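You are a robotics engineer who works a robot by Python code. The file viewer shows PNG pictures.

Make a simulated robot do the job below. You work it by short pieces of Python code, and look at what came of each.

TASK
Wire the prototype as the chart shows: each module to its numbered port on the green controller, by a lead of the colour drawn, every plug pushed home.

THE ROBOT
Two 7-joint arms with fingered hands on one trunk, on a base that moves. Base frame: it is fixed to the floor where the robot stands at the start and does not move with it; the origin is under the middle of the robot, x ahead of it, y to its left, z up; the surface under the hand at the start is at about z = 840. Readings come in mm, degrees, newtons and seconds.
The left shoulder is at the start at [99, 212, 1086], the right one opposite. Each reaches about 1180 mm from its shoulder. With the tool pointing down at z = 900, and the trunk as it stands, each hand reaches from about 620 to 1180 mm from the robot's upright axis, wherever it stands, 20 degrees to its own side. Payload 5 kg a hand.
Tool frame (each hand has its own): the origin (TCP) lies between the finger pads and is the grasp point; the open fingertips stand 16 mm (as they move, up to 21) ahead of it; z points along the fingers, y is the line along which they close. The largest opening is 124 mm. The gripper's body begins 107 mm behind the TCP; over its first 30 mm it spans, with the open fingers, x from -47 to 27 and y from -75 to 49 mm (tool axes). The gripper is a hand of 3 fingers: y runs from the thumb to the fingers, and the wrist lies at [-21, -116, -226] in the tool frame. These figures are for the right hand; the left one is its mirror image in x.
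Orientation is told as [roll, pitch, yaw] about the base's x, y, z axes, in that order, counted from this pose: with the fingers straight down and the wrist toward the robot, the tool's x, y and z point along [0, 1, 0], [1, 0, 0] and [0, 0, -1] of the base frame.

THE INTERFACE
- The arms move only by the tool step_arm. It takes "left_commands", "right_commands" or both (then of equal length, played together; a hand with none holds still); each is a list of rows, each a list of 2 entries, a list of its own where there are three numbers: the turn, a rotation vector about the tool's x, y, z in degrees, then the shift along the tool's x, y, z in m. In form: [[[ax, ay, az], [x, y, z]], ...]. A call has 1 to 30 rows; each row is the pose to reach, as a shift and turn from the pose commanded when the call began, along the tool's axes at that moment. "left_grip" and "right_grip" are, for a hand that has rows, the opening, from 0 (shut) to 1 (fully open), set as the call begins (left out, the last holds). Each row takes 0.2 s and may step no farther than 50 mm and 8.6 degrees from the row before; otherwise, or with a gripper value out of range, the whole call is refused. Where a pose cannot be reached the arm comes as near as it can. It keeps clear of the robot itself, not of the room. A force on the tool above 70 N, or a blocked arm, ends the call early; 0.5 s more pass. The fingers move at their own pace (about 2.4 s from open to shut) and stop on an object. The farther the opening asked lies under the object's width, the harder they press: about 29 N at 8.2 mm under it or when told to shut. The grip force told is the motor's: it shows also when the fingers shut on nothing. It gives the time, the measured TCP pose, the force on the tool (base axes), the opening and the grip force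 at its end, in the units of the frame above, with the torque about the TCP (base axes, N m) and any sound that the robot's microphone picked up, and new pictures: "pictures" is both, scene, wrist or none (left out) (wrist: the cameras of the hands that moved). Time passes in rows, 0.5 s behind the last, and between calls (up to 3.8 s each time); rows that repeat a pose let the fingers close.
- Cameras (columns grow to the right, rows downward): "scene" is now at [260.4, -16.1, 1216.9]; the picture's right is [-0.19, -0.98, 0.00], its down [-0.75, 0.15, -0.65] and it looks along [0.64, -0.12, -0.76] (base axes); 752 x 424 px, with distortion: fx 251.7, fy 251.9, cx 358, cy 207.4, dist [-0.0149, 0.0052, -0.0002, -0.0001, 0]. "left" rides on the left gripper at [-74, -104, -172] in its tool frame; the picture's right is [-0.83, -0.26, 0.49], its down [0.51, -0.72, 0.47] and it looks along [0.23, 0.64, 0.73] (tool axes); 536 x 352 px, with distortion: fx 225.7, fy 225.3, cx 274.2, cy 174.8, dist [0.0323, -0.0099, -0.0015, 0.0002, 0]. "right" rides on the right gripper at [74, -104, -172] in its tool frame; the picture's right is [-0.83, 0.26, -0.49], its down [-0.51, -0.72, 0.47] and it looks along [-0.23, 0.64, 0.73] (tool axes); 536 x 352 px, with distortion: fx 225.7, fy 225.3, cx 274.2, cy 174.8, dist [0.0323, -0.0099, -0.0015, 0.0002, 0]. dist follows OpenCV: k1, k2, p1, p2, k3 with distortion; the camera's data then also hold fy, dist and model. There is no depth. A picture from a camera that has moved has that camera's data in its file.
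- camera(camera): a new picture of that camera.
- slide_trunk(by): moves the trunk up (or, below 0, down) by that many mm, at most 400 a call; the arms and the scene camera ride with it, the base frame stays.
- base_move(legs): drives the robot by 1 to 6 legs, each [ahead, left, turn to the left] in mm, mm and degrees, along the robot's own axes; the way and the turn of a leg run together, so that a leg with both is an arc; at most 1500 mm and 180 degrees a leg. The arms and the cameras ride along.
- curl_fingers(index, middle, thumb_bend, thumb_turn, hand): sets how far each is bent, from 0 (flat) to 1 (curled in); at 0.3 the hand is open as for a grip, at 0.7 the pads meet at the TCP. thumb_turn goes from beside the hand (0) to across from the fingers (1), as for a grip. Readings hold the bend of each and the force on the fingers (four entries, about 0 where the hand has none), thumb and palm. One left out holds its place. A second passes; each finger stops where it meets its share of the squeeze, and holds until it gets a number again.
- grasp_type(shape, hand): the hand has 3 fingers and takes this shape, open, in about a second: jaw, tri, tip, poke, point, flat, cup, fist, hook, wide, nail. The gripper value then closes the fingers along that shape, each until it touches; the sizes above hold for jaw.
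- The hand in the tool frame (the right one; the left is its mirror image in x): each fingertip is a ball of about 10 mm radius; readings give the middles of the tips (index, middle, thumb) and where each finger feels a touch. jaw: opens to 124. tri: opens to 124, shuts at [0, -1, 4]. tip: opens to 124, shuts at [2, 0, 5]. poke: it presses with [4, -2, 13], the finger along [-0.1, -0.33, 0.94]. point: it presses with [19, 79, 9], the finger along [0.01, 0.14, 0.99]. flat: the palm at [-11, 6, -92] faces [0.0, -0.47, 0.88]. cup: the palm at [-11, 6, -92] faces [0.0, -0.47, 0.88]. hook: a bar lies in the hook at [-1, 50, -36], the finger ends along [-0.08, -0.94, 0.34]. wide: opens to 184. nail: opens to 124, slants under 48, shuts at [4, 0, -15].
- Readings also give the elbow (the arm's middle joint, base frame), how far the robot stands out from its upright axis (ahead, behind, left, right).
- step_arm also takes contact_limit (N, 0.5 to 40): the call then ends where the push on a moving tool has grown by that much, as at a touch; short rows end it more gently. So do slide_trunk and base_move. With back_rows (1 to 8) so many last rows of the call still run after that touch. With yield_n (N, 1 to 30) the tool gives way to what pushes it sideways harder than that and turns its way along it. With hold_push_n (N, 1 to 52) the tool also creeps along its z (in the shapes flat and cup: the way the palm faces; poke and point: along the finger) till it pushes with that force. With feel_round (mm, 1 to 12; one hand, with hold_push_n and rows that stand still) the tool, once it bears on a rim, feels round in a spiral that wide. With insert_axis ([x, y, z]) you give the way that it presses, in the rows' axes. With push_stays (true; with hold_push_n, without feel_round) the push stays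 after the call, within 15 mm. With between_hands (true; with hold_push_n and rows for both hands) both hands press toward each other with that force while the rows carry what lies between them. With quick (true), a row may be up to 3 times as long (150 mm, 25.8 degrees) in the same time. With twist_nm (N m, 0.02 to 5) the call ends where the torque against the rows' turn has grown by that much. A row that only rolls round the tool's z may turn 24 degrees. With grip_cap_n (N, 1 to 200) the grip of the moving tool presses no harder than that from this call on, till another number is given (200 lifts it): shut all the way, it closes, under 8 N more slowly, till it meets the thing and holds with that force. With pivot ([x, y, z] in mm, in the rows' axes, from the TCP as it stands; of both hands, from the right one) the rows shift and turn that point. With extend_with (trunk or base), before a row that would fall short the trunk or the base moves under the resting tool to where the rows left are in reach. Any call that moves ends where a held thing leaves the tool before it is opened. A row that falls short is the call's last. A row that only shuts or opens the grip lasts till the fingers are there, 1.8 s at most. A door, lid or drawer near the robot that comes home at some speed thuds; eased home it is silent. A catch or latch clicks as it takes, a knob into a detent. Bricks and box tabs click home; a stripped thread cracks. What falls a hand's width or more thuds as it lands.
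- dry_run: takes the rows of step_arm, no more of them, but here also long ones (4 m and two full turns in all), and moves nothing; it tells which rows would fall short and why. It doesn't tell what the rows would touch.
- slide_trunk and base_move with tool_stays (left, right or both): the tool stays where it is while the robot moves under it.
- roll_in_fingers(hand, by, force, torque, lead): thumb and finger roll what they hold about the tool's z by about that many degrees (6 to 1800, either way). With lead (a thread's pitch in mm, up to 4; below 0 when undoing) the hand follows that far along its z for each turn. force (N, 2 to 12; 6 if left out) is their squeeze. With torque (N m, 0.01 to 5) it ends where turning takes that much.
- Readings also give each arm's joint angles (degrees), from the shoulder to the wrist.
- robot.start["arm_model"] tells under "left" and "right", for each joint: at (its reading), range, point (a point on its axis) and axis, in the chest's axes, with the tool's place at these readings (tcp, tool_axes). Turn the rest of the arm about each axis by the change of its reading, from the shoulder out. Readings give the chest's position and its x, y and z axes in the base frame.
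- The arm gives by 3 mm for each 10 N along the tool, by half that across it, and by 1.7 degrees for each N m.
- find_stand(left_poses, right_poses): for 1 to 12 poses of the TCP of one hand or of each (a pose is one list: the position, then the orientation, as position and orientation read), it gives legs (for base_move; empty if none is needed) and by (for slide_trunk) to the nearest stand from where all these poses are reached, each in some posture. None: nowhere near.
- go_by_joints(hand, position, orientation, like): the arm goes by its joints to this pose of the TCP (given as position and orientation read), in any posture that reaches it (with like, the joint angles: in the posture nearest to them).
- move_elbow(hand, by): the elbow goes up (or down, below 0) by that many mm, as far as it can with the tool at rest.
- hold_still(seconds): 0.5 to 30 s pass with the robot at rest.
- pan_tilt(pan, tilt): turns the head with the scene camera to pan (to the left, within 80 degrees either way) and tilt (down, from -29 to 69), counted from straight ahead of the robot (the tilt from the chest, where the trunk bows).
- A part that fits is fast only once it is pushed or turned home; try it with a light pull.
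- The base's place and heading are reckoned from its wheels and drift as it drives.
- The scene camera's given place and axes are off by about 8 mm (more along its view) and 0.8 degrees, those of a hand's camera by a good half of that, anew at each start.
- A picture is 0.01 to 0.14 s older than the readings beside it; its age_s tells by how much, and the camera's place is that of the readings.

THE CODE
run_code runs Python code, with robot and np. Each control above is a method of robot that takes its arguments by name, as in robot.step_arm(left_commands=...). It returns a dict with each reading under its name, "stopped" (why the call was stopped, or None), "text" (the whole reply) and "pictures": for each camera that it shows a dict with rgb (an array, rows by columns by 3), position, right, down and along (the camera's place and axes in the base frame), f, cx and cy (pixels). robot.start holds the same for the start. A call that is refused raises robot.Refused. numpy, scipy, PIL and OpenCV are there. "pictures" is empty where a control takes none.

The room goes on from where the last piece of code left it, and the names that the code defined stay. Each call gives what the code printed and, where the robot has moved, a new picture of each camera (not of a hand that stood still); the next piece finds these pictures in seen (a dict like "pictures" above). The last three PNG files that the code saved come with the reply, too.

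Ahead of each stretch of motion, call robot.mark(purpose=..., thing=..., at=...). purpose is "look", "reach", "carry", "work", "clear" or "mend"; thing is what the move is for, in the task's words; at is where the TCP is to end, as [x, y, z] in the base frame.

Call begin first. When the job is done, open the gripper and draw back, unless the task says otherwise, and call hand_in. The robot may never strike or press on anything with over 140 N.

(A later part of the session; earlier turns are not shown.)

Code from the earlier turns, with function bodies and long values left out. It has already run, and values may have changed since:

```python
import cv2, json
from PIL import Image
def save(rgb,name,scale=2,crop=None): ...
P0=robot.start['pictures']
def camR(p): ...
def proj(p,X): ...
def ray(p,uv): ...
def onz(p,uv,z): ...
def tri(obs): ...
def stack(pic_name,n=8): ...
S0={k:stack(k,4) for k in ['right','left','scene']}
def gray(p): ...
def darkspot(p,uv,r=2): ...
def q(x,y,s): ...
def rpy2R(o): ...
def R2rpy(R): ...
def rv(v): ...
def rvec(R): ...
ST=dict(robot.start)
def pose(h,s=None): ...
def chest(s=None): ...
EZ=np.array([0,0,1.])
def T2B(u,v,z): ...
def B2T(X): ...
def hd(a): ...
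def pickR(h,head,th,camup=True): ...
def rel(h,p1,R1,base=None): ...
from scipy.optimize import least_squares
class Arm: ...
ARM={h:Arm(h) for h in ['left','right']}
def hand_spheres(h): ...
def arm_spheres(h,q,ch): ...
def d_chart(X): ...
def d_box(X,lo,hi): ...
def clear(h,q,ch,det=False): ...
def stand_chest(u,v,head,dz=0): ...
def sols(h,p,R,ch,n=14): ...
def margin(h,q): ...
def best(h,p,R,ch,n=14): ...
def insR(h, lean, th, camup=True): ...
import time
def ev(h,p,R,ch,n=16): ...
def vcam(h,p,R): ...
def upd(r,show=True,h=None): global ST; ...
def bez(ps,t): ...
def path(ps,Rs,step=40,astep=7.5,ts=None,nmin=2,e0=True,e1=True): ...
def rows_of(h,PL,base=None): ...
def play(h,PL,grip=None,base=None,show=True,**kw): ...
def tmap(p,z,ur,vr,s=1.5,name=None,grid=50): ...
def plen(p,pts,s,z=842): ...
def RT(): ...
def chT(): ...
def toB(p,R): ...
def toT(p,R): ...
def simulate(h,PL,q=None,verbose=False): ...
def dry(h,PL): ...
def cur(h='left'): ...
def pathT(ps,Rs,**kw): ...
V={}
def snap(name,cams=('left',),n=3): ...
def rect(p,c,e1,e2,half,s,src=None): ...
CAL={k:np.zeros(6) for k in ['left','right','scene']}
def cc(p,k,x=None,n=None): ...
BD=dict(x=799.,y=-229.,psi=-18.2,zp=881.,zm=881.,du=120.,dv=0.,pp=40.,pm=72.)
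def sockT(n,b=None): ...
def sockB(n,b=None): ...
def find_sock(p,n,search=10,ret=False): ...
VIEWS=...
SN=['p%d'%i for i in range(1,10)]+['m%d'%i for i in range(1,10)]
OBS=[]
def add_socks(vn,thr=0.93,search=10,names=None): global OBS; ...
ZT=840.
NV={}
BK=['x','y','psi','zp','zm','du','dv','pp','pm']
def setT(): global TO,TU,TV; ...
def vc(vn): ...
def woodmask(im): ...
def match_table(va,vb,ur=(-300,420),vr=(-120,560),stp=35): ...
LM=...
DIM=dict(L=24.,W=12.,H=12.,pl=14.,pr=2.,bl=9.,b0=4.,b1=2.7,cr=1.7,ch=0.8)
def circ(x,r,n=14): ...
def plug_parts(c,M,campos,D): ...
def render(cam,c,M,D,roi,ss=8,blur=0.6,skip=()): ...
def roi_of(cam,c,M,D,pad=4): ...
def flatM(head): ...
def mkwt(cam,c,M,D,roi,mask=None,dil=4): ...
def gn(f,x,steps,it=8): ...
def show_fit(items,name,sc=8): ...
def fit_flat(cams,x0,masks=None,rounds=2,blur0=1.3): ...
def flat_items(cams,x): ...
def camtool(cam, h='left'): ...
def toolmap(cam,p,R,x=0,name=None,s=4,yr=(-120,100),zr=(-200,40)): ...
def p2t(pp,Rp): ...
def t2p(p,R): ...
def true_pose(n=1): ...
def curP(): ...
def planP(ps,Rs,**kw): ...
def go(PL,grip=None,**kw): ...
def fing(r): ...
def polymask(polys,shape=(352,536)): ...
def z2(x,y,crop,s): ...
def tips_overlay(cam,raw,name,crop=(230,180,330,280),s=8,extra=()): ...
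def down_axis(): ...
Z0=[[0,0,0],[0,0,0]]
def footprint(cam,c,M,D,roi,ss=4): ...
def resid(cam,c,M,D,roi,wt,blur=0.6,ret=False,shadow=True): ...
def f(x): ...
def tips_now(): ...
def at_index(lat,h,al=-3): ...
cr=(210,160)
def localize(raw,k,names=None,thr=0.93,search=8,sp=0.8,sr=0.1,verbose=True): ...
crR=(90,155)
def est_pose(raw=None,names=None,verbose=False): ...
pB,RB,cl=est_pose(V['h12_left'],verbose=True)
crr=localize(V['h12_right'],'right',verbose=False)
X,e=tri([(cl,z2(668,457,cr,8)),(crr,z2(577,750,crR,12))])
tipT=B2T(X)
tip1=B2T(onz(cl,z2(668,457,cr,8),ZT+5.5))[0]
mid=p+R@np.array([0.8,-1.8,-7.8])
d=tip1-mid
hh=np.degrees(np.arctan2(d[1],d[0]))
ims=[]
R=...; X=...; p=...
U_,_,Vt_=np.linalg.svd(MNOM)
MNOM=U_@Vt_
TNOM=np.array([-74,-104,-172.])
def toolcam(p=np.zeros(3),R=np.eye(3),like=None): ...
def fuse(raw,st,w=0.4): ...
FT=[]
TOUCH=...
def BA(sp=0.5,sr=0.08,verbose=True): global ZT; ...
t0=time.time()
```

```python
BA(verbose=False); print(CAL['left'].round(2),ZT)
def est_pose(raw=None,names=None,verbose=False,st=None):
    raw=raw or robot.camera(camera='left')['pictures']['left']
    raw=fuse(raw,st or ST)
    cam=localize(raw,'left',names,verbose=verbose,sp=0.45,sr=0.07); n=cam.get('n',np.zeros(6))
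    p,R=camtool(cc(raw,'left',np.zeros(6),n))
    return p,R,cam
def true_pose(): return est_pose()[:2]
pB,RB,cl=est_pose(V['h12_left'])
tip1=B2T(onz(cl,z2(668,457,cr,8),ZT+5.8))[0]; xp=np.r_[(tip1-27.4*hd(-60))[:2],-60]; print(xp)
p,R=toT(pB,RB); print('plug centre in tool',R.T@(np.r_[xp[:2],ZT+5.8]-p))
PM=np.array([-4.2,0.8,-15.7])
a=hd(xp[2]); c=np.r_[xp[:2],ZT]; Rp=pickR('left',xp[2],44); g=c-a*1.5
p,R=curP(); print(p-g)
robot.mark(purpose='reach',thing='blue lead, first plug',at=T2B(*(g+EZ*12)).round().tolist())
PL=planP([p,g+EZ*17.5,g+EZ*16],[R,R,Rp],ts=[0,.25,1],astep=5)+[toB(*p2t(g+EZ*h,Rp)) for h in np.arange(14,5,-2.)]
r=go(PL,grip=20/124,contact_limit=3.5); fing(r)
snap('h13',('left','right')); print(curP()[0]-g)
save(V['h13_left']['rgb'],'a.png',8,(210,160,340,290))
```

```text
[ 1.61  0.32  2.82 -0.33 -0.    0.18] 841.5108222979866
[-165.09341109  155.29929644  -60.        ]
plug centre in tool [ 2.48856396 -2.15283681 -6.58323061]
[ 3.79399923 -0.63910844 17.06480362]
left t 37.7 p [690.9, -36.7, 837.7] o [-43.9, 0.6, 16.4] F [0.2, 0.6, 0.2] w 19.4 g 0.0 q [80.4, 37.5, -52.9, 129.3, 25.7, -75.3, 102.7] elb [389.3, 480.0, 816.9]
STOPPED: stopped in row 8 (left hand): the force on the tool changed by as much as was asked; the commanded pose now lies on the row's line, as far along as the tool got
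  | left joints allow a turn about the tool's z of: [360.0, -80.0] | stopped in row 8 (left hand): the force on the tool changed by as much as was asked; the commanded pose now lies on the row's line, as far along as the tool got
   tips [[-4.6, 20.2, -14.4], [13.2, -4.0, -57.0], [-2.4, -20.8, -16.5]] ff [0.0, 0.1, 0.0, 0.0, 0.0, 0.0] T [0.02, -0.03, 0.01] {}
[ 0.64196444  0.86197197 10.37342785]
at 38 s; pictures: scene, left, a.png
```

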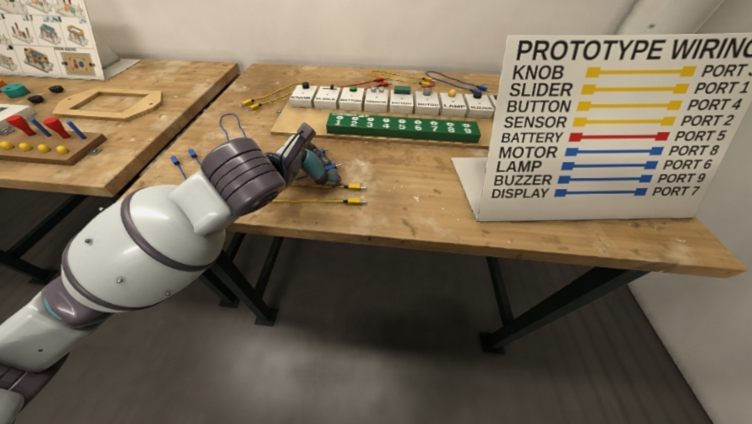

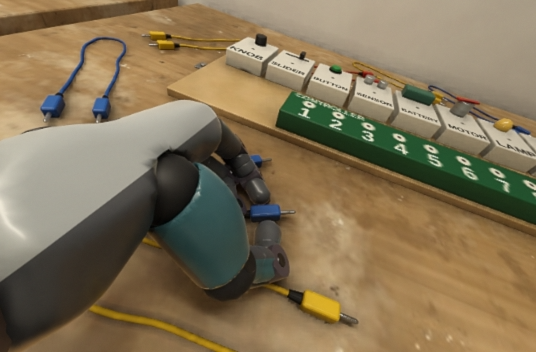

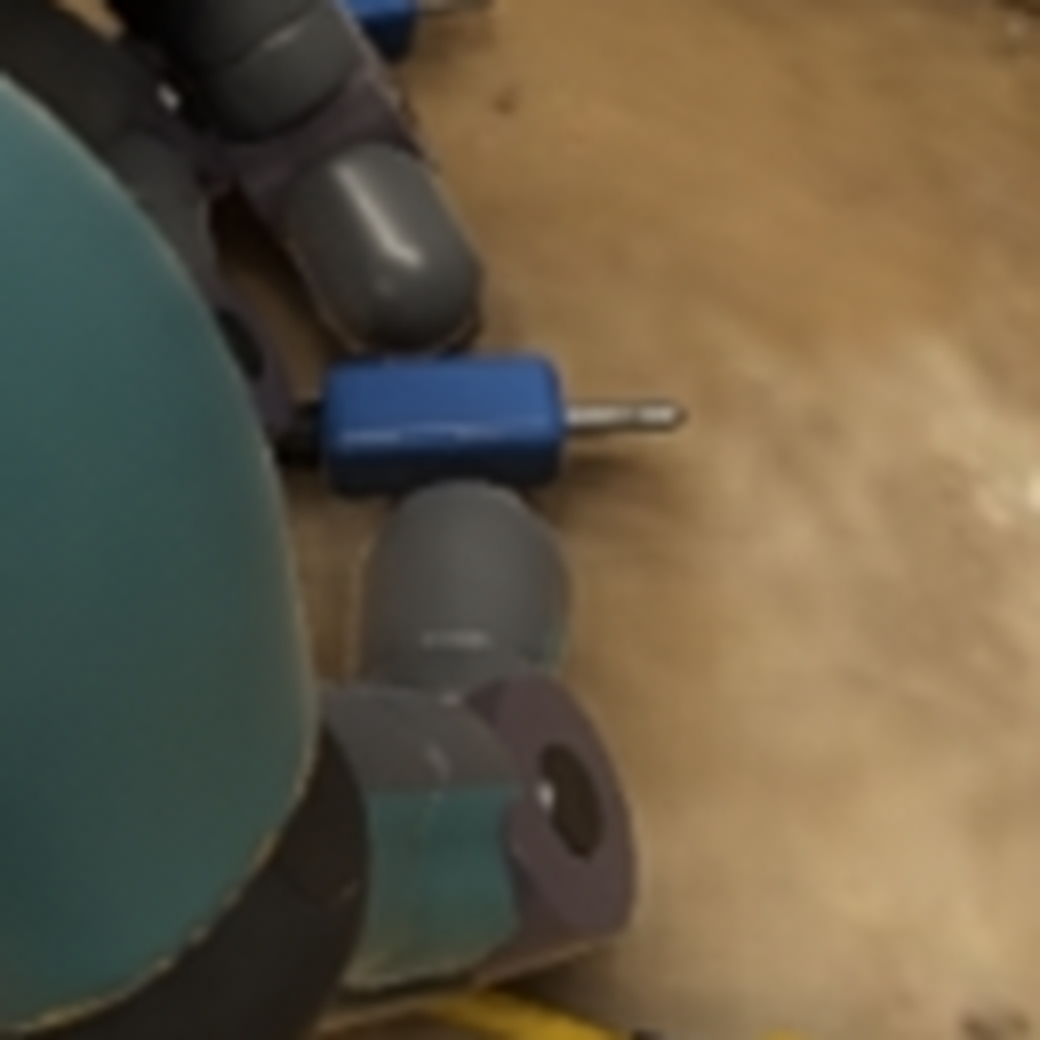

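```python
VIEWS['l_h13']=('left',fuse(V['h13_left'],V['h13_st'])); add_socks('l_h13',0.93,6)
for i in range(4): BA(verbose=False); print(CAL['left'].round(2),round(ZT,2))
BA()
pB,RB,cl=est_pose(V['h13_left']); crr=localize(V['h13_right'],'right',verbose=False)
def pose_from(x): return T2B(x[0],x[1],x[2]), RT()@rv([0,0,x[3]])@rv([0,-x[4],0])@rv([x[5],0,0])
def fit6(cams,x0,masks,prior=(3,3,3,8,10,10),sig=12.,rounds=2,shadow=True):
    x=np.array(x0,float); x0=x.copy()
    for rd in range(rounds):
        c,M=pose_from(x); rois=[roi_of(cam,c,M,DIM,6) for cam in cams]; wts=[mkwt(cam,c,M,DIM,r,m,5 if rd==0 else 3) for cam,r,m in zip(cams,rois,masks)]
        f=lambda x:np.concatenate([resid(cam,*pose_from(x),DIM,r,w,1.2 if rd==0 else 0.6,shadow=shadow) for cam,r,w in zip(cams,rois,wts)]+[(x-x0)/prior*sig*3])
        x,r=gn(f,x,[.3,.3,.3,1,1,2])
    return x
mk=polymask([[z2(*a_,cr,8) for a_ in [(150,150),(490,150),(490,330),(450,350),(330,350),(295,400),(270,440),(300,520),(390,510),(440,475),(520,480),(580,560),(580,800),(150,800)]]])
x6=fit6([cl,crr],[-165,155,ZT+6,-60,0,0],[mk,None]); print(x6.round(1),x6[2]-ZT)
show_fit([(cl,*pose_from(x6),DIM),(crr,*pose_from(x6),DIM)],'a.png')
save(V['h13_right']['rgb'],'b.png',12,(90,165,180,235))
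p,R=toT(pB,RB); print([ (p+R@np.array(t)-[0,0,ZT]).round(1) for t in ST['left_fingertips']])
```

```text
[ 1.6   0.32  2.83 -0.33 -0.    0.18] 841.5
[ 1.6   0.32  2.83 -0.33 -0.    0.18] 841.5
[ 1.6   0.32  2.83 -0.33 -0.    0.18] 841.5
[ 1.6   0.32  2.83 -0.33 -0.    0.18] 841.5
left [ 1.6   0.32  2.83 -0.33 -0.    0.18] +- [0.48 0.47 0.81 0.05 0.07 0.06]
right [-1.18 -3.25 -1.97 -0.32  0.05 -0.16] +- [0.93 0.85 1.06 0.11 0.11 0.11]
scene [ -6.9    2.48 -12.76  -0.18   0.09   0.05] +- [1.22 1.11 1.19 0.14 0.14 0.14]
{'x': 799.82, 'y': -228.1, 'psi': -17.5, 'zp': 879.38, 'zm': 879.6, 'du': 120.02, 'dv': 0.22, 'pp': 40.0, 'pm': 71.99} ZT 841.5 0.58
{'r0': 0.03, 'l0': 0.03, 's0': 0.08, 'r1': 0.05, 'l1': 0.03, 'l2': 0.04, 'l3': 0.04, 'l_h3': 0.03, 'l_h4': 0.04, 'l_h5': 0.04, 'l_h8': 0.04, 'l_h9': 0.04, 'l_h10': 0.03, 'l_h11': 0.02, 'l_h12': 0.06, 'l_h13': 0.03, 'l0r0': 0.15, 'l0l1': 0.12, 'r0l1': 0.15, 'r0r1': 0.14, 'r0s0': 0.11, 'l0s0': 0.11, 'ft_u': -0.03, 'ft_v': 0.26, 'touch0': -1.29, 'touch1': 1.22, 'touch2': 0.37, 'touch3': -0.12, 'touch4': 4.36}
left view noise rms [0.31 0.23 0.22 0.03 0.05 0.03]
[-160.5  155.6  846.7  -70.5   15.9   14.3] 5.149282277661314
[array([-148.5,  167.3,    9.6]), array([-192.1,  189. ,   28.1]), array([-184.1,  146.9,    9.9])]
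at 38 s; pictures: a.png, b.png
```

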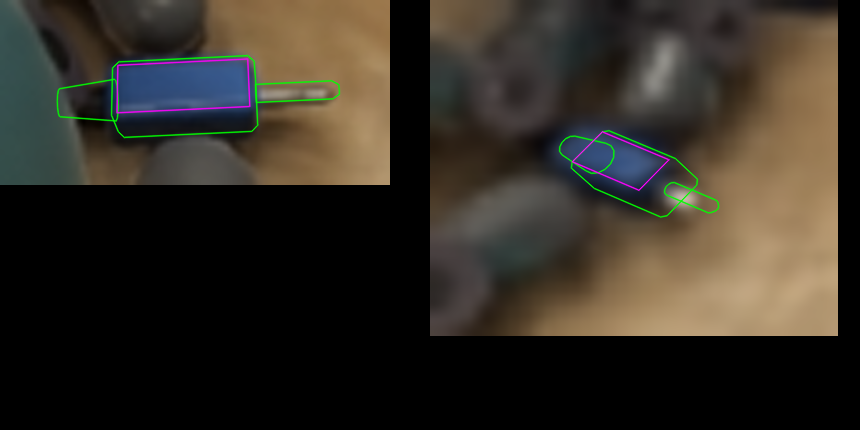

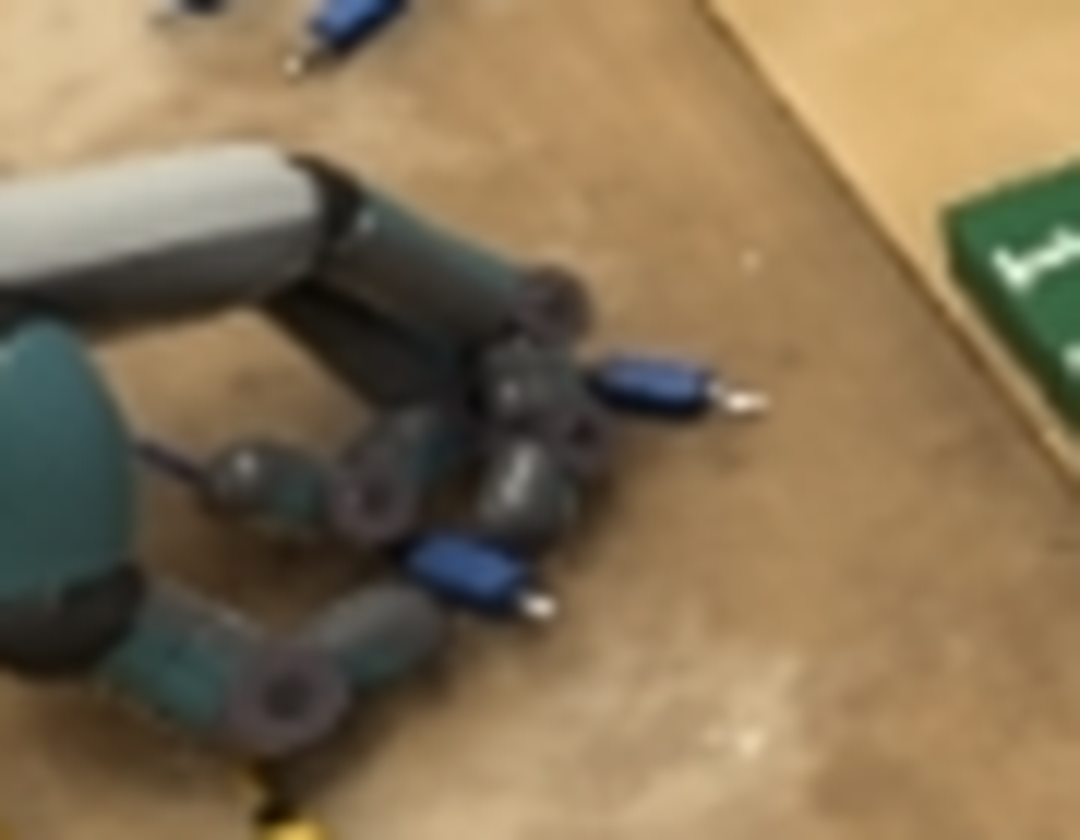

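```python
PM=np.array([-4.0,-1.2,-15.7])
print(ST['left_bend'])
r=upd(robot.curl_fingers(middle=1.0,hand='left'),True,'left'); fing(r); print(r['left_bend'],r['left_shape'])
snap('h14',('left','right'))
save(V['h14_left']['rgb'],'a.png',8,(210,160,340,290))
save(V['h14_right']['rgb'],'b.png',12,(90,165,180,235))
```

```text
[0.72, 0.93, 0.5, 1.0]
left t 39.0 p [690.9, -36.7, 837.6] o [-43.9, 0.6, 16.4] F [1.1, 0.8, 1.1] w 25.3 g 0.5 q [80.4, 37.5, -52.9, 129.3, 25.7, -75.3, 102.7] elb [389.3, 480.0, 816.9]
   tips [[-4.6, 20.2, -14.4], [14.0, -3.6, -62.6], [-3.1, -21.3, -16.3]] ff [0.0, 0.1, 0.0, 0.0, 0.7, 0.0] T [0.0, 0.01, -0.02] {'left_touch': [None, None, [4.2, -22.6, -6.0]]}
[0.72, 0.96, 0.5, 1.0] fingers
at 39 s; pictures: scene, left, a.png, b.png
```

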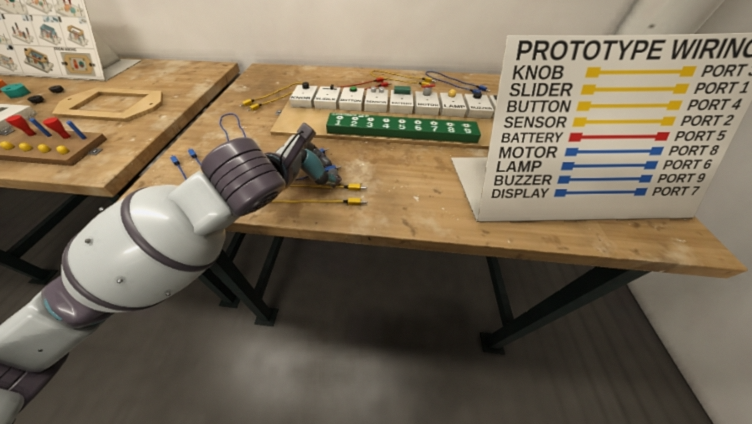

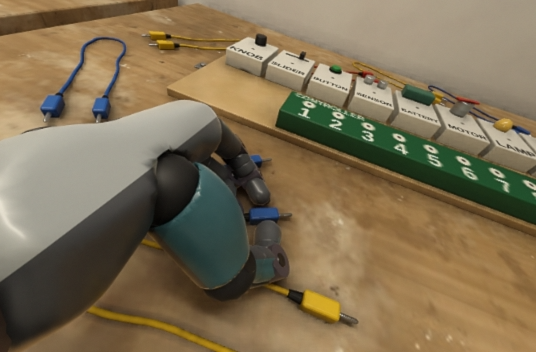

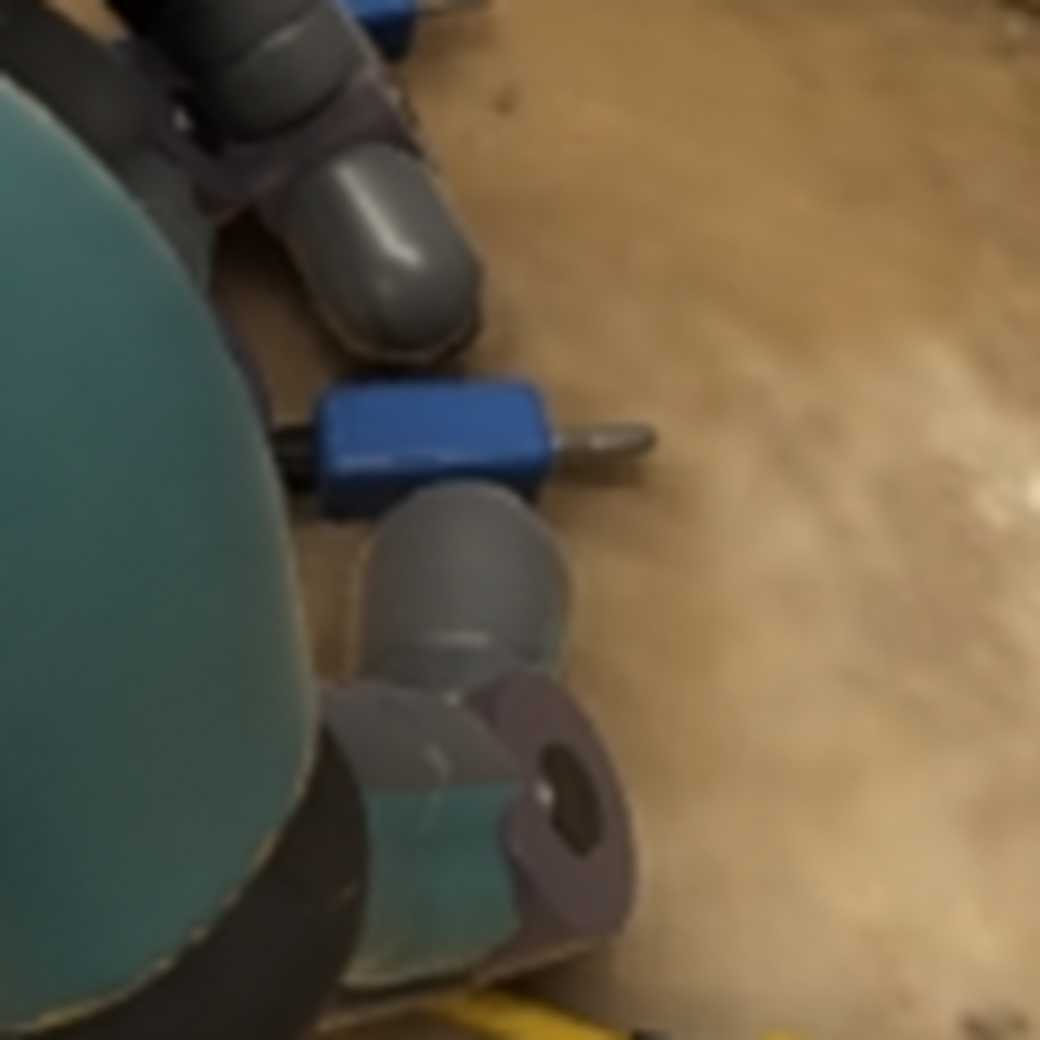

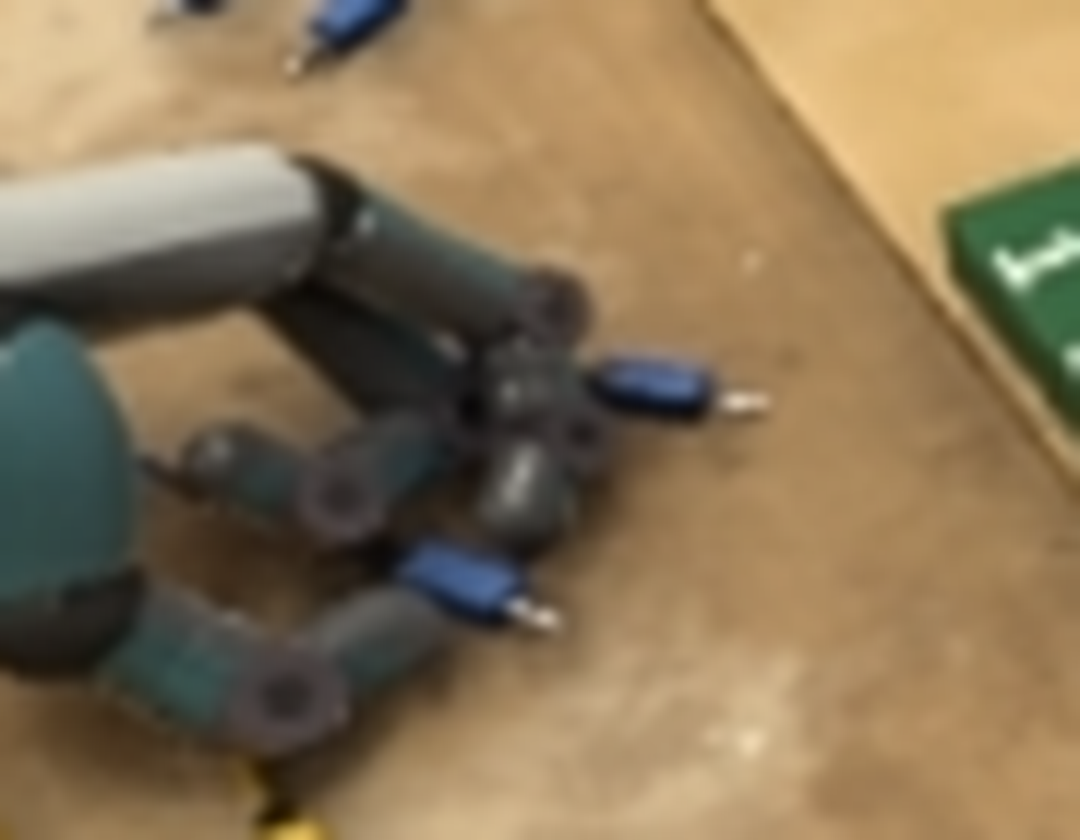

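```python
pB,RB,cl=est_pose(V['h14_left']); 
mk=polymask([[z2(*a_,cr,8) for a_ in [(150,150),(490,150),(490,340),(450,372),(330,372),(280,400),(270,440),(300,530),(380,525),(440,475),(520,480),(580,560),(580,800),(150,800)]]])
x,e=fit_flat([cl],[-164,155,-61],[mk]); print(x,e); p,R=toT(pB,RB); print('plug in tool',R.T@(np.r_[x[:2],ZT+5.5]-p),R.T@hd(x[2]))
r=upd(robot.step_arm(left_commands=[Z0]*2,left_grip=0.0,grip_cap_n=12,hold_push_n=3,insert_axis=down_axis()),True,'left'); fing(r); print(r['left_shape'],r['left_bend'])
snap('h15',('left','right'))
save(V['h15_left']['rgb'],'a.png',8,(210,160,340,290))
save(V['h15_right']['rgb'],'b.png',12,(90,165,180,235))
```

```text
[-166.07780253  156.16773519  -60.24287028] 11.37518195374497
plug in tool [ -1.1885051   -0.54073453 -11.80013775] [-0.71673276 -0.07446588  0.69336065]
left t 40.7 p [690.4, -35.2, 836.3] o [-43.9, 0.6, 16.4] F [-0.7, -0.4, 2.5] w 6.6 g 12.1 q [80.3, 37.5, -52.9, 129.3, 25.6, -75.2, 102.6] elb [393.2, 479.0, 818.2]
  | left joints allow a turn about the tool's z of: [360.0, -80.0]
   tips [[-5.9, 12.7, -13.8], [12.4, -5.4, -68.6], [-4.6, -14.5, -17.4]] ff [9.9, 0.0, 0.0, 0.0, 12.2, 0.1] T [0.01, 0.06, 0.0] {'left_touch': [[-4.4, 5.0, -13.4], None, [-2.9, -10.7, -13.2]]}
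nail [0.74, 0.99, 0.5, 1.0]
at 41 s; pictures: scene, left, a.png, b.png
```

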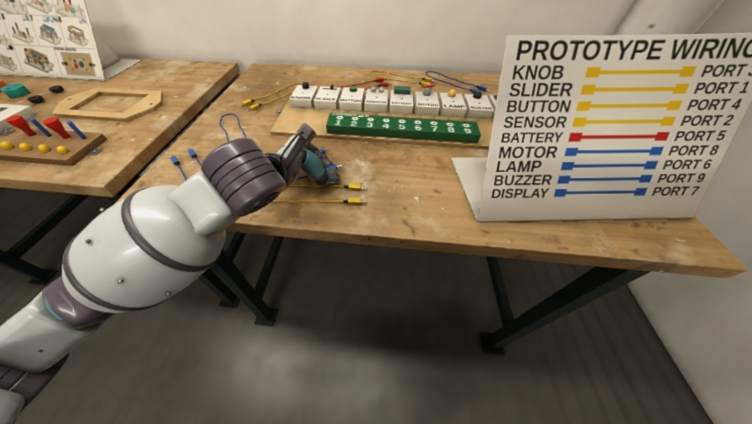

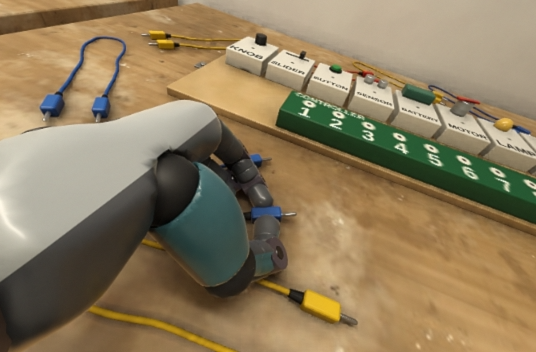

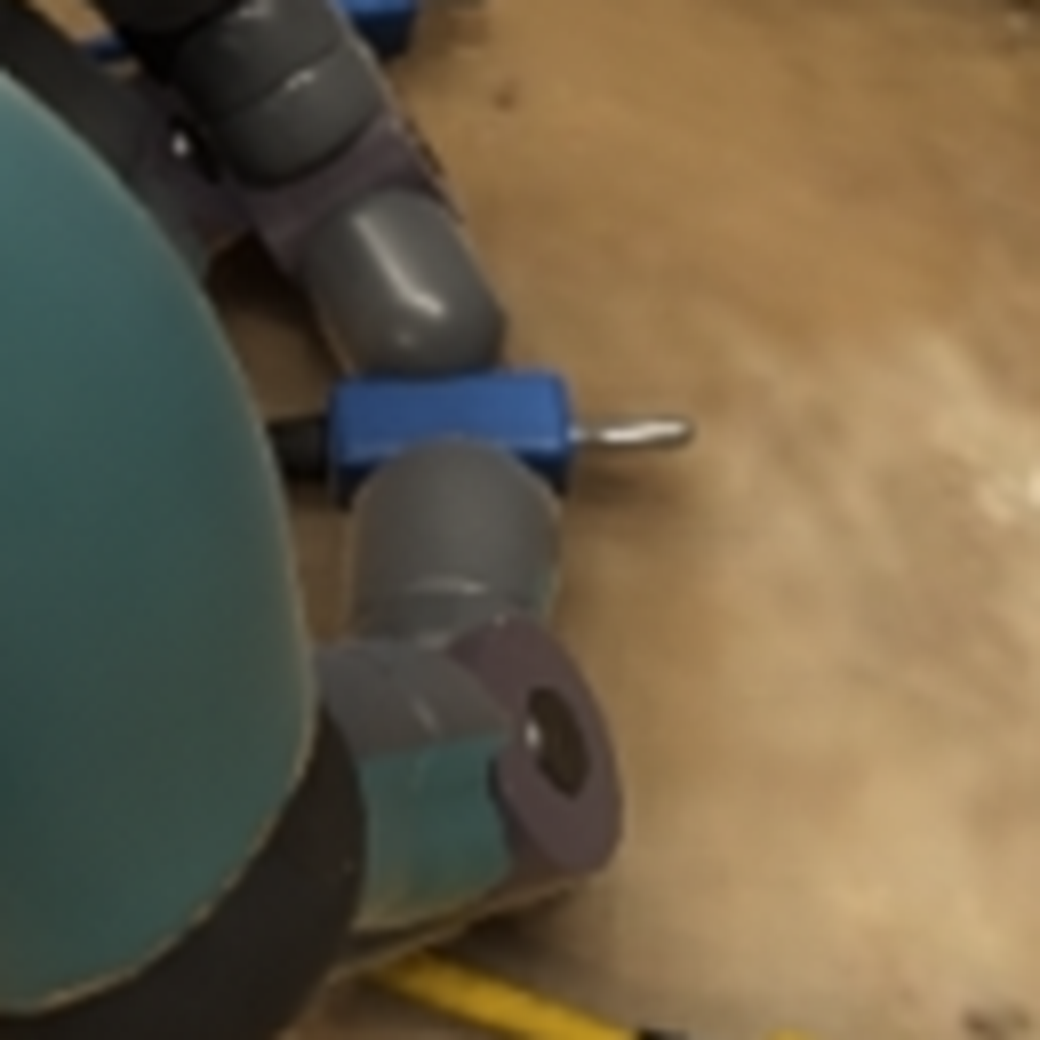

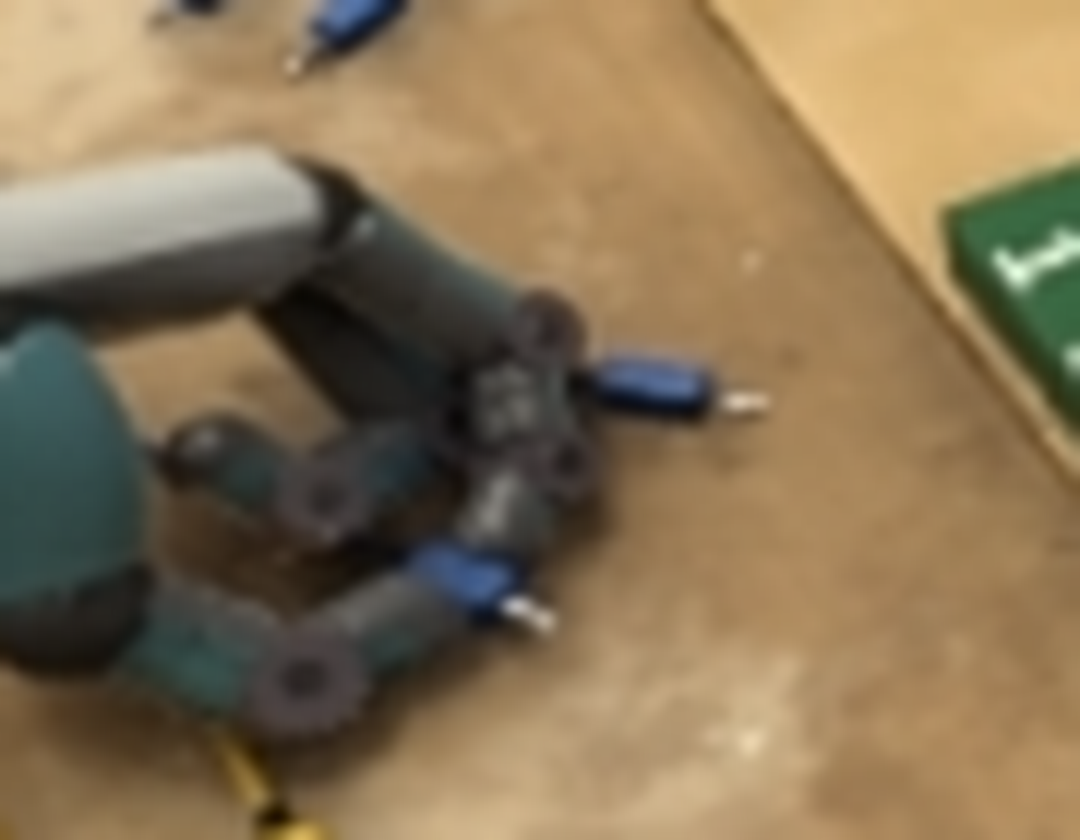

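```python
def hand_spheres(h):
    S=np.array([[-5,13,-14,10],[-3,-15,-17,10],[-6,34,-21,11],[-2,-40,-25,14],[-7,50,-43,12],[-1,-50,-65,17],[13,30,-45,12],[13,-2,-48,12],[-8,45,-75,14],[0,-38,-95,22],
                [5,30,-105,27],[5,-10,-122,32],[12,-50,-145,36],[21,-80,-180,42],[-74,-104,-176,22],[-45,-92,-178,14],[-15,-82,-175,22]],float)
    if h=='right': S[:,0]*=-1
    return S
HS={h:hand_spheres(h) for h in ARM}; NH=len(HS['left'])
def arm_spheres(h,q,ch):
    p,R,P,A=ARM[h].fk(q,ch)
    H=np.c_[p+HS[h][:,:3]@R.T,HS[h][:,3]]
    W=np.c_[P[5]+np.outer([-25,25],A[5]),[52,52]]
    t=np.linspace(0,1,8)[:,None]; e=P[5]-A[4]*np.sign(A[4]@(P[5]-P[3]))*430
    F=np.c_[P[5]+(e-P[5])*t,[50,56,68,68,62,62,66,70]][1:]
    U=np.c_[P[1]+(P[3]-P[1])*t,np.full(8,70)][2:]
    return np.r_[H,W,F,U]
PLUGGED=[]
FEAT={1:([148,-10,0],[168,10,18]),2:([150,-22,0],[166,22,14]),3:([147,-11,0],[169,11,9]),4:([149,-21,0],[167,21,14]),5:([146,-25,0],[170,25,17]),6:([146,-20,0],[170,20,36]),7:([147,-11,0],[169,11,24]),8:([147,-11,0],[169,11,13]),9:([148,-26,0],[168,26,10])}
RIGHT_S=None
def clear(h,q,ch,det=False):
    S=arm_spheres(h,q,ch); X=S[:,:3]; r=S[:,3]; zs=BD['zp']
    c={'chart':(d_chart(X)-r).min(),'table':min((d_box(X,[-325,-575,790],[430,580,ZT])-r)[8:].min(),(d_box(X,[-325,600,790],[430,1800,ZT+45])-r).min()),'wall':(455-X[:,0]-r).min(),
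       'boxes':min((d_box(X,[82,-320,840],[175,320,zs])-r)[2:].min(),(d_box(X,[-37,-185,840],[25,185,zs])-r)[2:].min(),(d_box(X,[-44,-340,840],[185,345,ZT+9])-r)[2:].min())}
    c['feat']=min((d_box(X,np.array(lo)+[0,(5-i)*72,zs],np.array(hi)+[0,(5-i)*72,zs])-r).min() for i,(lo,hi) in FEAT.items())
    if PLUGGED: c['plugs']=min((d_box(X,sockT(n)+[-6,-6,0],sockT(n)+[6,6,38])-r).min() for n in PLUGGED)
    Xc=(X-ch[0])@ch[1]
    c['self']=(d_box(Xc,[-120,-150,-500],[120,150,150])-r)[:-5].min()
    if h=='left' and RIGHT_S is not None: c['rarm']=(np.linalg.norm(X[:,None]-RIGHT_S[None,:,:3],axis=2)-r[:,None]-RIGHT_S[None,:,3]).min()
    return c if det else min(c.values())
def upd_right():
    global RIGHT_S
    S=arm_spheres('right',np.array(ST['right_joint angles']),chT()); p,R=cur('right')
    RIGHT_S=np.r_[S,np.c_[p+np.array([[0,72,4],[0,-72,2],[0,70,-40],[0,-65,-40]])@R.T,[22]*4]]
upd_right()
def score(h,q,c): return min(c['chart']-10,c['table']+15,c['wall']-10,c['self']+20,c['boxes']+30,c['feat']+25,c.get('plugs',99)+25,c.get('rarm',99)-10,margin(h,q)*4+10)
def best(h,p,R,ch,n=14):
    b=None
    for q_ in sols(h,p,R,ch,n):
        c=clear(h,q_,ch,True); s=score(h,q_,c)
        if b is None or s>b[0]: b=(s,q_,c)
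    return b
def rep(nm,pp,Rp,ch=None,n=25):
    b=best('left',*p2t(np.array(pp,float),Rp),ch or chT(),n)
    print(nm,'-' if b is None else '%d q%s %s'%(b[0],b[1].round().astype(int).tolist(),{k:int(v) for k,v in b[2].items() if v<70}))
for hh in [135,150,165,180,195]: rep('pickU %d'%hh,[-130,30,ZT+10],pickR('left',hh,44))
for l in [120,135,145]: rep('p9 U %d'%l,sockT('p9')+[0,0,13],insR('left',l,44))
for l in [150,160,170,180]: rep('m8 U %d'%l,sockT('m8')+[0,0,13],insR('left',l,44))
for l in [110,120,135]: rep('m8 D %d'%l,sockT('m8')+[0,0,13],insR('left',l,50,False))
for l in [120,135,150]: rep('m7 D %d'%l,sockT('m7')+[0,0,13],insR('left',l,50,False))
pB,RB,cl=est_pose(V['h15_left']); crr=localize(V['h15_right'],'right',verbose=False)
X,e=tri([(cl,z2(696,429,cr,8)),(crr,z2(558,628,(90,165),12))]); print('tip',(B2T(X)-[0,0,ZT]).round(1),e,RB.T@(X-pB))
X,e=tri([(cl,z2(572,434,cr,8)),(crr,z2(500,600,(90,165),12))]); print('base',(B2T(X)-[0,0,ZT]).round(1),e,RB.T@(X-pB))
```

```text
pickU 135 -
pickU 150 -12 q[121, -7, -96, 41, 136, -115, -62] {'table': 40, 'boxes': 13, 'feat': 53, 'self': -32}
pickU 165 5 q[116, 0, -84, 50, 131, -107, -46] {'table': 40, 'boxes': 12, 'feat': 64, 'self': -14}
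pickU 180 22 q[115, 7, -82, 59, 131, -94, -35] {'table': 40, 'boxes': 10, 'self': 2}
pickU 195 37 q[113, 14, -80, 70, 129, -81, -23] {'table': 40, 'boxes': 7, 'self': 18}
p9 U 120 -10 q[113, -8, -69, 50, -59, 79, 51] {'boxes': 5, 'self': -30}
p9 U 135 4 q[115, -1, -77, 64, 122, -59, -115] {'boxes': 4, 'self': -15}
p9 U 145 10 q[111, 1, -71, 72, 106, -54, -99] {'table': 47, 'boxes': 4, 'self': -9}
m8 U 150 -36 q[114, -20, -62, 33, 104, -59, -115] {'boxes': 4, 'feat': 10, 'self': -56}
m8 U 160 -26 q[117, -14, -75, 45, -73, 45, 81] {'boxes': 4, 'feat': 12, 'self': -46}
m8 U 170 -21 q[115, -12, -75, 52, 88, -40, -77] {'boxes': 4, 'feat': 15, 'self': -41}
m8 U 180 -20 q[111, -13, -70, 57, 65, -42, -57] {'chart': 58, 'table': 56, 'boxes': 4, 'feat': 16, 'self': -40}
m8 D 110 -18 q[111, -13, -73, 63, 33, -59, 98] {'chart': 38, 'table': 50, 'boxes': 5, 'feat': -3, 'self': -38}
m8 D 120 -23 q[108, -16, -70, 62, 23, -67, 106] {'chart': 13, 'table': 32, 'boxes': 5, 'feat': 0, 'self': -43}
m8 D 135 -32 q[108, -21, -71, 59, 15, -78, 119] {'chart': -22, 'table': 39, 'boxes': 5, 'feat': 5, 'self': -52}
m7 D 120 -6 q[112, -6, -77, 70, 30, -65, 110] {'chart': 39, 'table': 59, 'boxes': 5, 'feat': -1, 'self': -26}
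m7 D 135 -16 q[112, -11, -77, 68, 23, -77, 122] {'chart': 21, 'table': 58, 'boxes': 5, 'feat': -7, 'self': -36}
m7 D 150 -28 q[106, -19, -68, 61, 8, -89, 126] {'chart': -5, 'table': 19, 'boxes': 5, 'feat': 5, 'self': -48}
tip [-155.2  129.5   12.3] [array([0. , 0.3]), array([ 0. , -0.1])] [-26.65593353  -6.38814391   2.29863256]
base [-162.6  142.3   13.4] [array([-0.1, -0.4]), array([-0.1,  0.1])] [-16.86006638  -5.31980744  -8.74533297]
at 41 s; pictures: none, as the robot has not moved
```

```python
_src=None
def clear(h,q,ch,det=False):
    S=arm_spheres(h,q,ch); X=S[:,:3]; r=S[:,3]; zs=BD['zp']
    c={'chart':(d_chart(X)-r).min(),'table':min((d_box(X,[-325,-575,790],[430,580,ZT])-r)[8:].min(),(d_box(X,[-325,600,790],[430,1800,ZT+45])-r).min()),'wall':(455-X[:,0]-r).min(),
       'boxes':min((d_box(X,[82,-320,840],[175,320,zs])-r)[2:].min(),(d_box(X,[-37,-185,840],[25,185,zs])-r)[2:].min(),(d_box(X,[-44,-340,840],[185,345,ZT+9])-r)[2:].min())}
    c['feat']=min((d_box(X,np.array(lo)+[0,(5-i)*72,zs],np.array(hi)+[0,(5-i)*72,zs])-r).min() for i,(lo,hi) in FEAT.items())
    if PLUGGED: c['plugs']=min((d_box(X,sockT(n)+[-6,-6,0],sockT(n)+[6,6,38])-r).min() for n in PLUGGED)
    Xc=(X-ch[0])@ch[1]
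    c['self']=(d_box(Xc,[-120,-140,-500],[110,140,150])-r)[:-6].min()
    if h=='left' and RIGHT_S is not None and np.linalg.norm(ch[0]-chT()[0])<5: c['rarm']=(np.linalg.norm(X[:,None]-RIGHT_S[None,:,:3],axis=2)-r[:,None]-RIGHT_S[None,:,3]).min()
    return c if det else min(c.values())
def sc_(pp,Rp,ch,n=14):
    b=best('left',*p2t(np.array(pp,float),Rp),ch,n); return '  . ' if b is None else '%4d'%b[0]
z=ZT+10
tests=[('F170U',[-130,30,z],pickR('left',170,44)),('F150U',[-130,30,z],pickR('left',150,44)),('B2U',[-141,395,z],pickR('left',-145,44)),('B3U',[-145,507,z],pickR('left',48,44)),('B3D',[-145,507,z],pickR('left',48,48,False)),
('Y1U',[-275,91,z],pickR('left',-86,44)),('Y1D',[-200,95,z],pickR('left',-86,48,False)),('RU',[300,60,z],pickR('left',-62,44)),('Y3U',[300,-80,z],pickR('left',-102,44)),('B4U',[270,-247,z],pickR('left',-117,44)),
('Y2U',[107,464,z],pickR('left',139,44)),('Y2D',[84,431,z],pickR('left',139,48,False)),('Y4n',[172,-439,z],pickR('left',166,-15)),('Y4n2',[172,-439,z],pickR('left',166,-15,False)),
('m9',sockT('m9')+[0,0,13],insR('left',170,44)),('m8',sockT('m8')+[0,0,13],insR('left',170,44)),('m1',sockT('m1')+[0,0,13],insR('left',180,44)),('p8',sockT('p8')+[0,0,13],insR('left',135,44)),('p1',sockT('p1')+[0,0,13],insR('left',140,44))]
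print(' '*18+''.join('%6s'%t[0] for t in tests))
for st in [(-830,-32,18),(-760,-130,0),(-700,-150,0),(-700,-50,-10),(-640,-100,0),(-640,-180,10),(-620,0,-15),(-620,-60,-25)]:
    ch=stand_chest(*st); print('%18s'%str(st)+''.join('  '+sc_(t[1],t[2],ch) for t in tests))
```

```text
F170U F150U   B2U   B3U   B3D   Y1U   Y1D    RU   Y3U   B4U   Y2U   Y2D   Y4n  Y4n2    m9    m8    m1    p8    p1
   (-830, -32, 18)    42    20    40    55    50    37    36    .     .     .     .     15    .     .     17    34    35    34    36
   (-760, -130, 0)    42    43    42    25    50    .     50    47    55    46    .     15   -32    .     34    34    35    34    36
   (-700, -150, 0)    42    43    47    11    50    .     50    47    55    53    .     15    69    .     34    34    35    34    36
  (-700, -50, -10)    42    43    41    42    49    .     50    47    55    55    .     15    69    .     34    34    35    34    36
   (-640, -100, 0)   -71    43    41   -63    50    .     50    47    55    52    .     15    69    .     34    34    35    34    36
  (-640, -180, 10)    -7    43    45    55    50    .     50    47    55    55    .     15    69    .     34    34    35    34    36
    (-620, 0, -15)    42    43    52    .     .     .     33    47    55    43    10    12    69   -46    34    34    35    34    36
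  (-620, -60, -25)    42    43    51    19    46    .     32    47    55    55    10    15    69    10    34    34    35    34    36
at 41 s; pictures: none, as the robot has not moved
```

```python
p,R=curP(); print(p)
A1=np.array([-245,-55,1235.]); RA=pickR('left',-105,75)
PL=planP([p,p+[0,0,120],[-200,50,1160],A1],[R,R,RA],ts=[0,.1,1],step=38)
PL=[toB(*p2t(p+[0,0,dz],R)) for dz in (3,10)]+PL
qa=simulate('left',PL); dry('left',PL)
Rins=insR('left',135,44); H9=sockT('p9')+[0,0,55]
PL2=planP([A1,[-90,-80,1230],[70,-110,1160],[30,-150,1000],H9],[RA,pickR('left',-165,30),pickR('left',-215,-30),Rins],ts=[0,.35,.75,1],step=38)
simulate('left',PL2,qa,True); dry('left',PL+PL2)
```

```text
[-167.04640783  156.26380683  850.95981566]
n 16 q_end [103.  15. -37. 120.  77. -64.  92.] elbowT [-411.  441.  930.] err 0.0002 margin 13 {'chart': 155, 'table': 39, 'wall': 576, 'boxes': 81, 'feat': 271, 'self': 223, 'rarm': 197}
dry: every row is in reach
0 [-231.  -71. 1226.] [104.  14. -38. 116.  80. -64.  85.] 0.0 {'chart': 152, 'table': 41, 'wall': 604, 'boxes': 279, 'feat': 444, 'self': 251, 'rarm': 184}
1 [-201.  -75. 1223.] [106.  12. -39. 108.  87. -65.  72.] 0.0001 {'chart': 139, 'table': 49, 'wall': 567, 'boxes': 267, 'feat': 422, 'self': 282, 'rarm': 160}
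2 [-173.  -79. 1220.] [109.   9. -39. 100.  93. -68.  59.] 0.0001 {'chart': 130, 'table': 60, 'wall': 533, 'boxes': 255, 'feat': 403, 'self': 310, 'rarm': 139}
3 [-146.  -83. 1216.] [111.   6. -40.  91.  97. -72.  47.] 0.0001 {'chart': 123, 'table': 77, 'wall': 502, 'boxes': 246, 'feat': 385, 'self': 318, 'rarm': 123}
4 [-120.  -86. 1212.] [114.   3. -40.  82. 100. -77.  36.] 0.0001 {'chart': 119, 'table': 98, 'wall': 473, 'boxes': 243, 'feat': 369, 'self': 316, 'rarm': 111}
5 [ -96.  -89. 1206.] [117.  -0. -41.  73. 103. -82.  25.] 0.0001 {'chart': 119, 'table': 123, 'wall': 439, 'boxes': 247, 'feat': 354, 'self': 305, 'rarm': 102}
6 [ -74.  -92. 1201.] [121.  -4. -42.  63. 104. -87.  15.] 0.0001 {'chart': 121, 'table': 151, 'wall': 403, 'boxes': 259, 'feat': 341, 'self': 294, 'rarm': 98}
7 [ -53.  -94. 1194.] [125.  -8. -43.  52. 105. -91.   4.] 0.0002 {'chart': 126, 'table': 184, 'wall': 371, 'boxes': 269, 'feat': 329, 'self': 281, 'rarm': 97}
8 [ -33.  -96. 1187.] [130. -12. -44.  39. 104. -96.  -8.] 0.0 {'chart': 133, 'table': 222, 'wall': 344, 'boxes': 289, 'feat': 318, 'self': 263, 'rarm': 98}
9 [ -15.  -98. 1180.] [ 139.  -20.  -45.   16.  104. -102.  -26.] 0.0002 {'chart': 140, 'table': 282, 'wall': 322, 'boxes': 307, 'feat': 307, 'self': 226, 'rarm': 102}
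10 [   3. -101. 1172.] [ 137.  -18.  -46.   22.  102. -101.  -29.] 0.1397 {'chart': 135, 'table': 267, 'wall': 325, 'boxes': 296, 'feat': 298, 'self': 237, 'rarm': 110}
11 [  19. -105. 1162.] [ 136.  -18.  -46.   22.  101. -100.  -37.] 0.1655 {'chart': 141, 'table': 264, 'wall': 322, 'boxes': 283, 'feat': 283, 'self': 238, 'rarm': 122}
12 [  32. -109. 1151.] [136. -18. -46.  22. 100. -99. -44.] 0.189 {'chart': 145, 'table': 260, 'wall': 320, 'boxes': 270, 'feat': 268, 'self': 239, 'rarm': 127}
13 [  43. -113. 1139.] [135. -18. -47.  22. 100. -97. -52.] 0.2094 {'chart': 150, 'table': 256, 'wall': 318, 'boxes': 258, 'feat': 253, 'self': 239, 'rarm': 130}
14 [  51. -117. 1125.] [135. -18. -47.  22. 100. -96. -59.] 0.2279 {'chart': 151, 'table': 251, 'wall': 316, 'boxes': 246, 'feat': 236, 'self': 239, 'rarm': 131}
15 [  56. -122. 1111.] [134. -19. -48.  22. 100. -94. -67.] 0.2465 {'chart': 148, 'table': 245, 'wall': 316, 'boxes': 234, 'feat': 220, 'self': 237, 'rarm': 123}
16 [  59. -127. 1096.] [133. -21. -48.  23. 100. -92. -74.] 0.1881 {'chart': 135, 'table': 236, 'wall': 319, 'boxes': 219, 'feat': 204, 'self': 234, 'rarm': 105}
17 [  59. -132. 1080.] [135. -23. -51.  16. 102. -91. -85.] 0.0003 {'chart': 136, 'table': 246, 'wall': 313, 'boxes': 204, 'feat': 185, 'self': 222, 'rarm': 111}
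18 [  56. -137. 1063.] [129. -18. -52.  31. 101. -88. -86.] 0.0001 {'chart': 121, 'table': 204, 'wall': 323, 'boxes': 187, 'feat': 170, 'self': 249, 'rarm': 114}
19 [  52. -143. 1045.] [125. -15. -52.  39. 100. -86. -89.] 0.0 {'chart': 105, 'table': 174, 'wall': 335, 'boxes': 170, 'feat': 156, 'self': 264, 'rarm': 122}
20 [  47. -148. 1028.] [121. -13. -53.  46.  99. -83. -93.] 0.0001 {'chart': 90, 'table': 146, 'wall': 347, 'boxes': 153, 'feat': 143, 'self': 277, 'rarm': 134}
21 [  36. -156.  994.] [116. -11. -53.  54.  98. -80. -97.] 0.0002 {'chart': 74, 'table': 100, 'wall': 361, 'boxes': 119, 'feat': 123, 'self': 294, 'rarm': 162}
22 [  24. -164.  961.] [ 111.   -9.  -53.   60.   98.  -77. -101.] 0.0001 {'chart': 73, 'table': 57, 'wall': 376, 'boxes': 82, 'feat': 113, 'self': 309, 'rarm': 195}
23 [  14. -169.  938.] [ 107.   -7.  -53.   63.   97.  -75. -105.] 0.0 {'chart': 74, 'table': 26, 'wall': 387, 'boxes': 58, 'feat': 113, 'self': 320, 'rarm': 216}
24 [   9. -171.  926.] [ 105.   -7.  -53.   65.   97.  -74. -107.] 0.0 {'chart': 75, 'table': 12, 'wall': 392, 'boxes': 46, 'feat': 114, 'self': 326, 'rarm': 225}
n 25 q_end [ 105.   -7.  -53.   65.   97.  -74. -107.] elbowT [-347.  262.  940.] err 0.2465 margin 0 {'chart': 73, 'table': 12, 'wall': 313, 'boxes': 46, 'feat': 113, 'self': 222, 'rarm': 97}
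dry: left hand would fall short: row 20, 21, 22, 23, 24 (row 20: joint 2 at its end (1 is at the shoulder); short by 16.0 mm and 6.0 degrees; another posture of the arm reaches the last pose; with extend_with the robot looks for a place from which the rows are in reach)
at 41 s; pictures: scene
```

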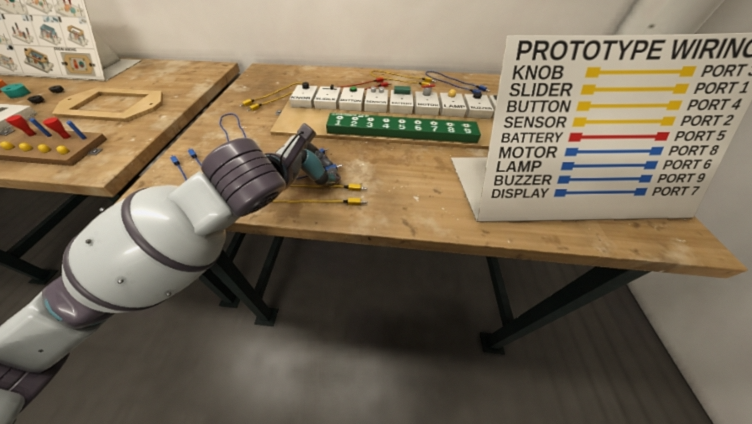

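```python
robot.mark(purpose='carry',thing='blue lead, first plug to port 9',at=T2B(*(sockT('p9')+[0,0,13])).round().tolist())
r=go(PL); fing(r)
snap('h16',('left','right','scene'))
save(V['h16_left']['rgb'],'a.png',8,(210,160,340,290))
save(V['h16_right']['rgb'],'b.png',3)
save(V['h16_scene']['rgb'],'c.png',3,(100,0,550,260))
```

```text
left t 44.4 p [542.3, -218.5, 1226.0] o [-74.7, 2.1, -29.3] F [0.4, 0.5, -0.2] w 6.9 g 5.4 q [103.0, 15.2, -37.3, 120.5, 76.8, -64.7, 91.7] elb [540.0, 317.2, 925.9]
  | left joints allow a turn about the tool's z of: [240.0, -140.0]
   tips [[-5.9, 12.7, -13.8], [13.1, -2.7, -70.9], [-2.2, -15.7, -16.9]] ff [5.0, 0.0, 0.1, 0.1, 5.1, 0.0] T [0.03, 0.0, 0.02] {'left_touch': [[-5.1, 4.9, -15.6], None, [-4.5, -6.7, -15.6]]}
at 45 s; pictures: scene, left, a.png, b.png, c.png
```

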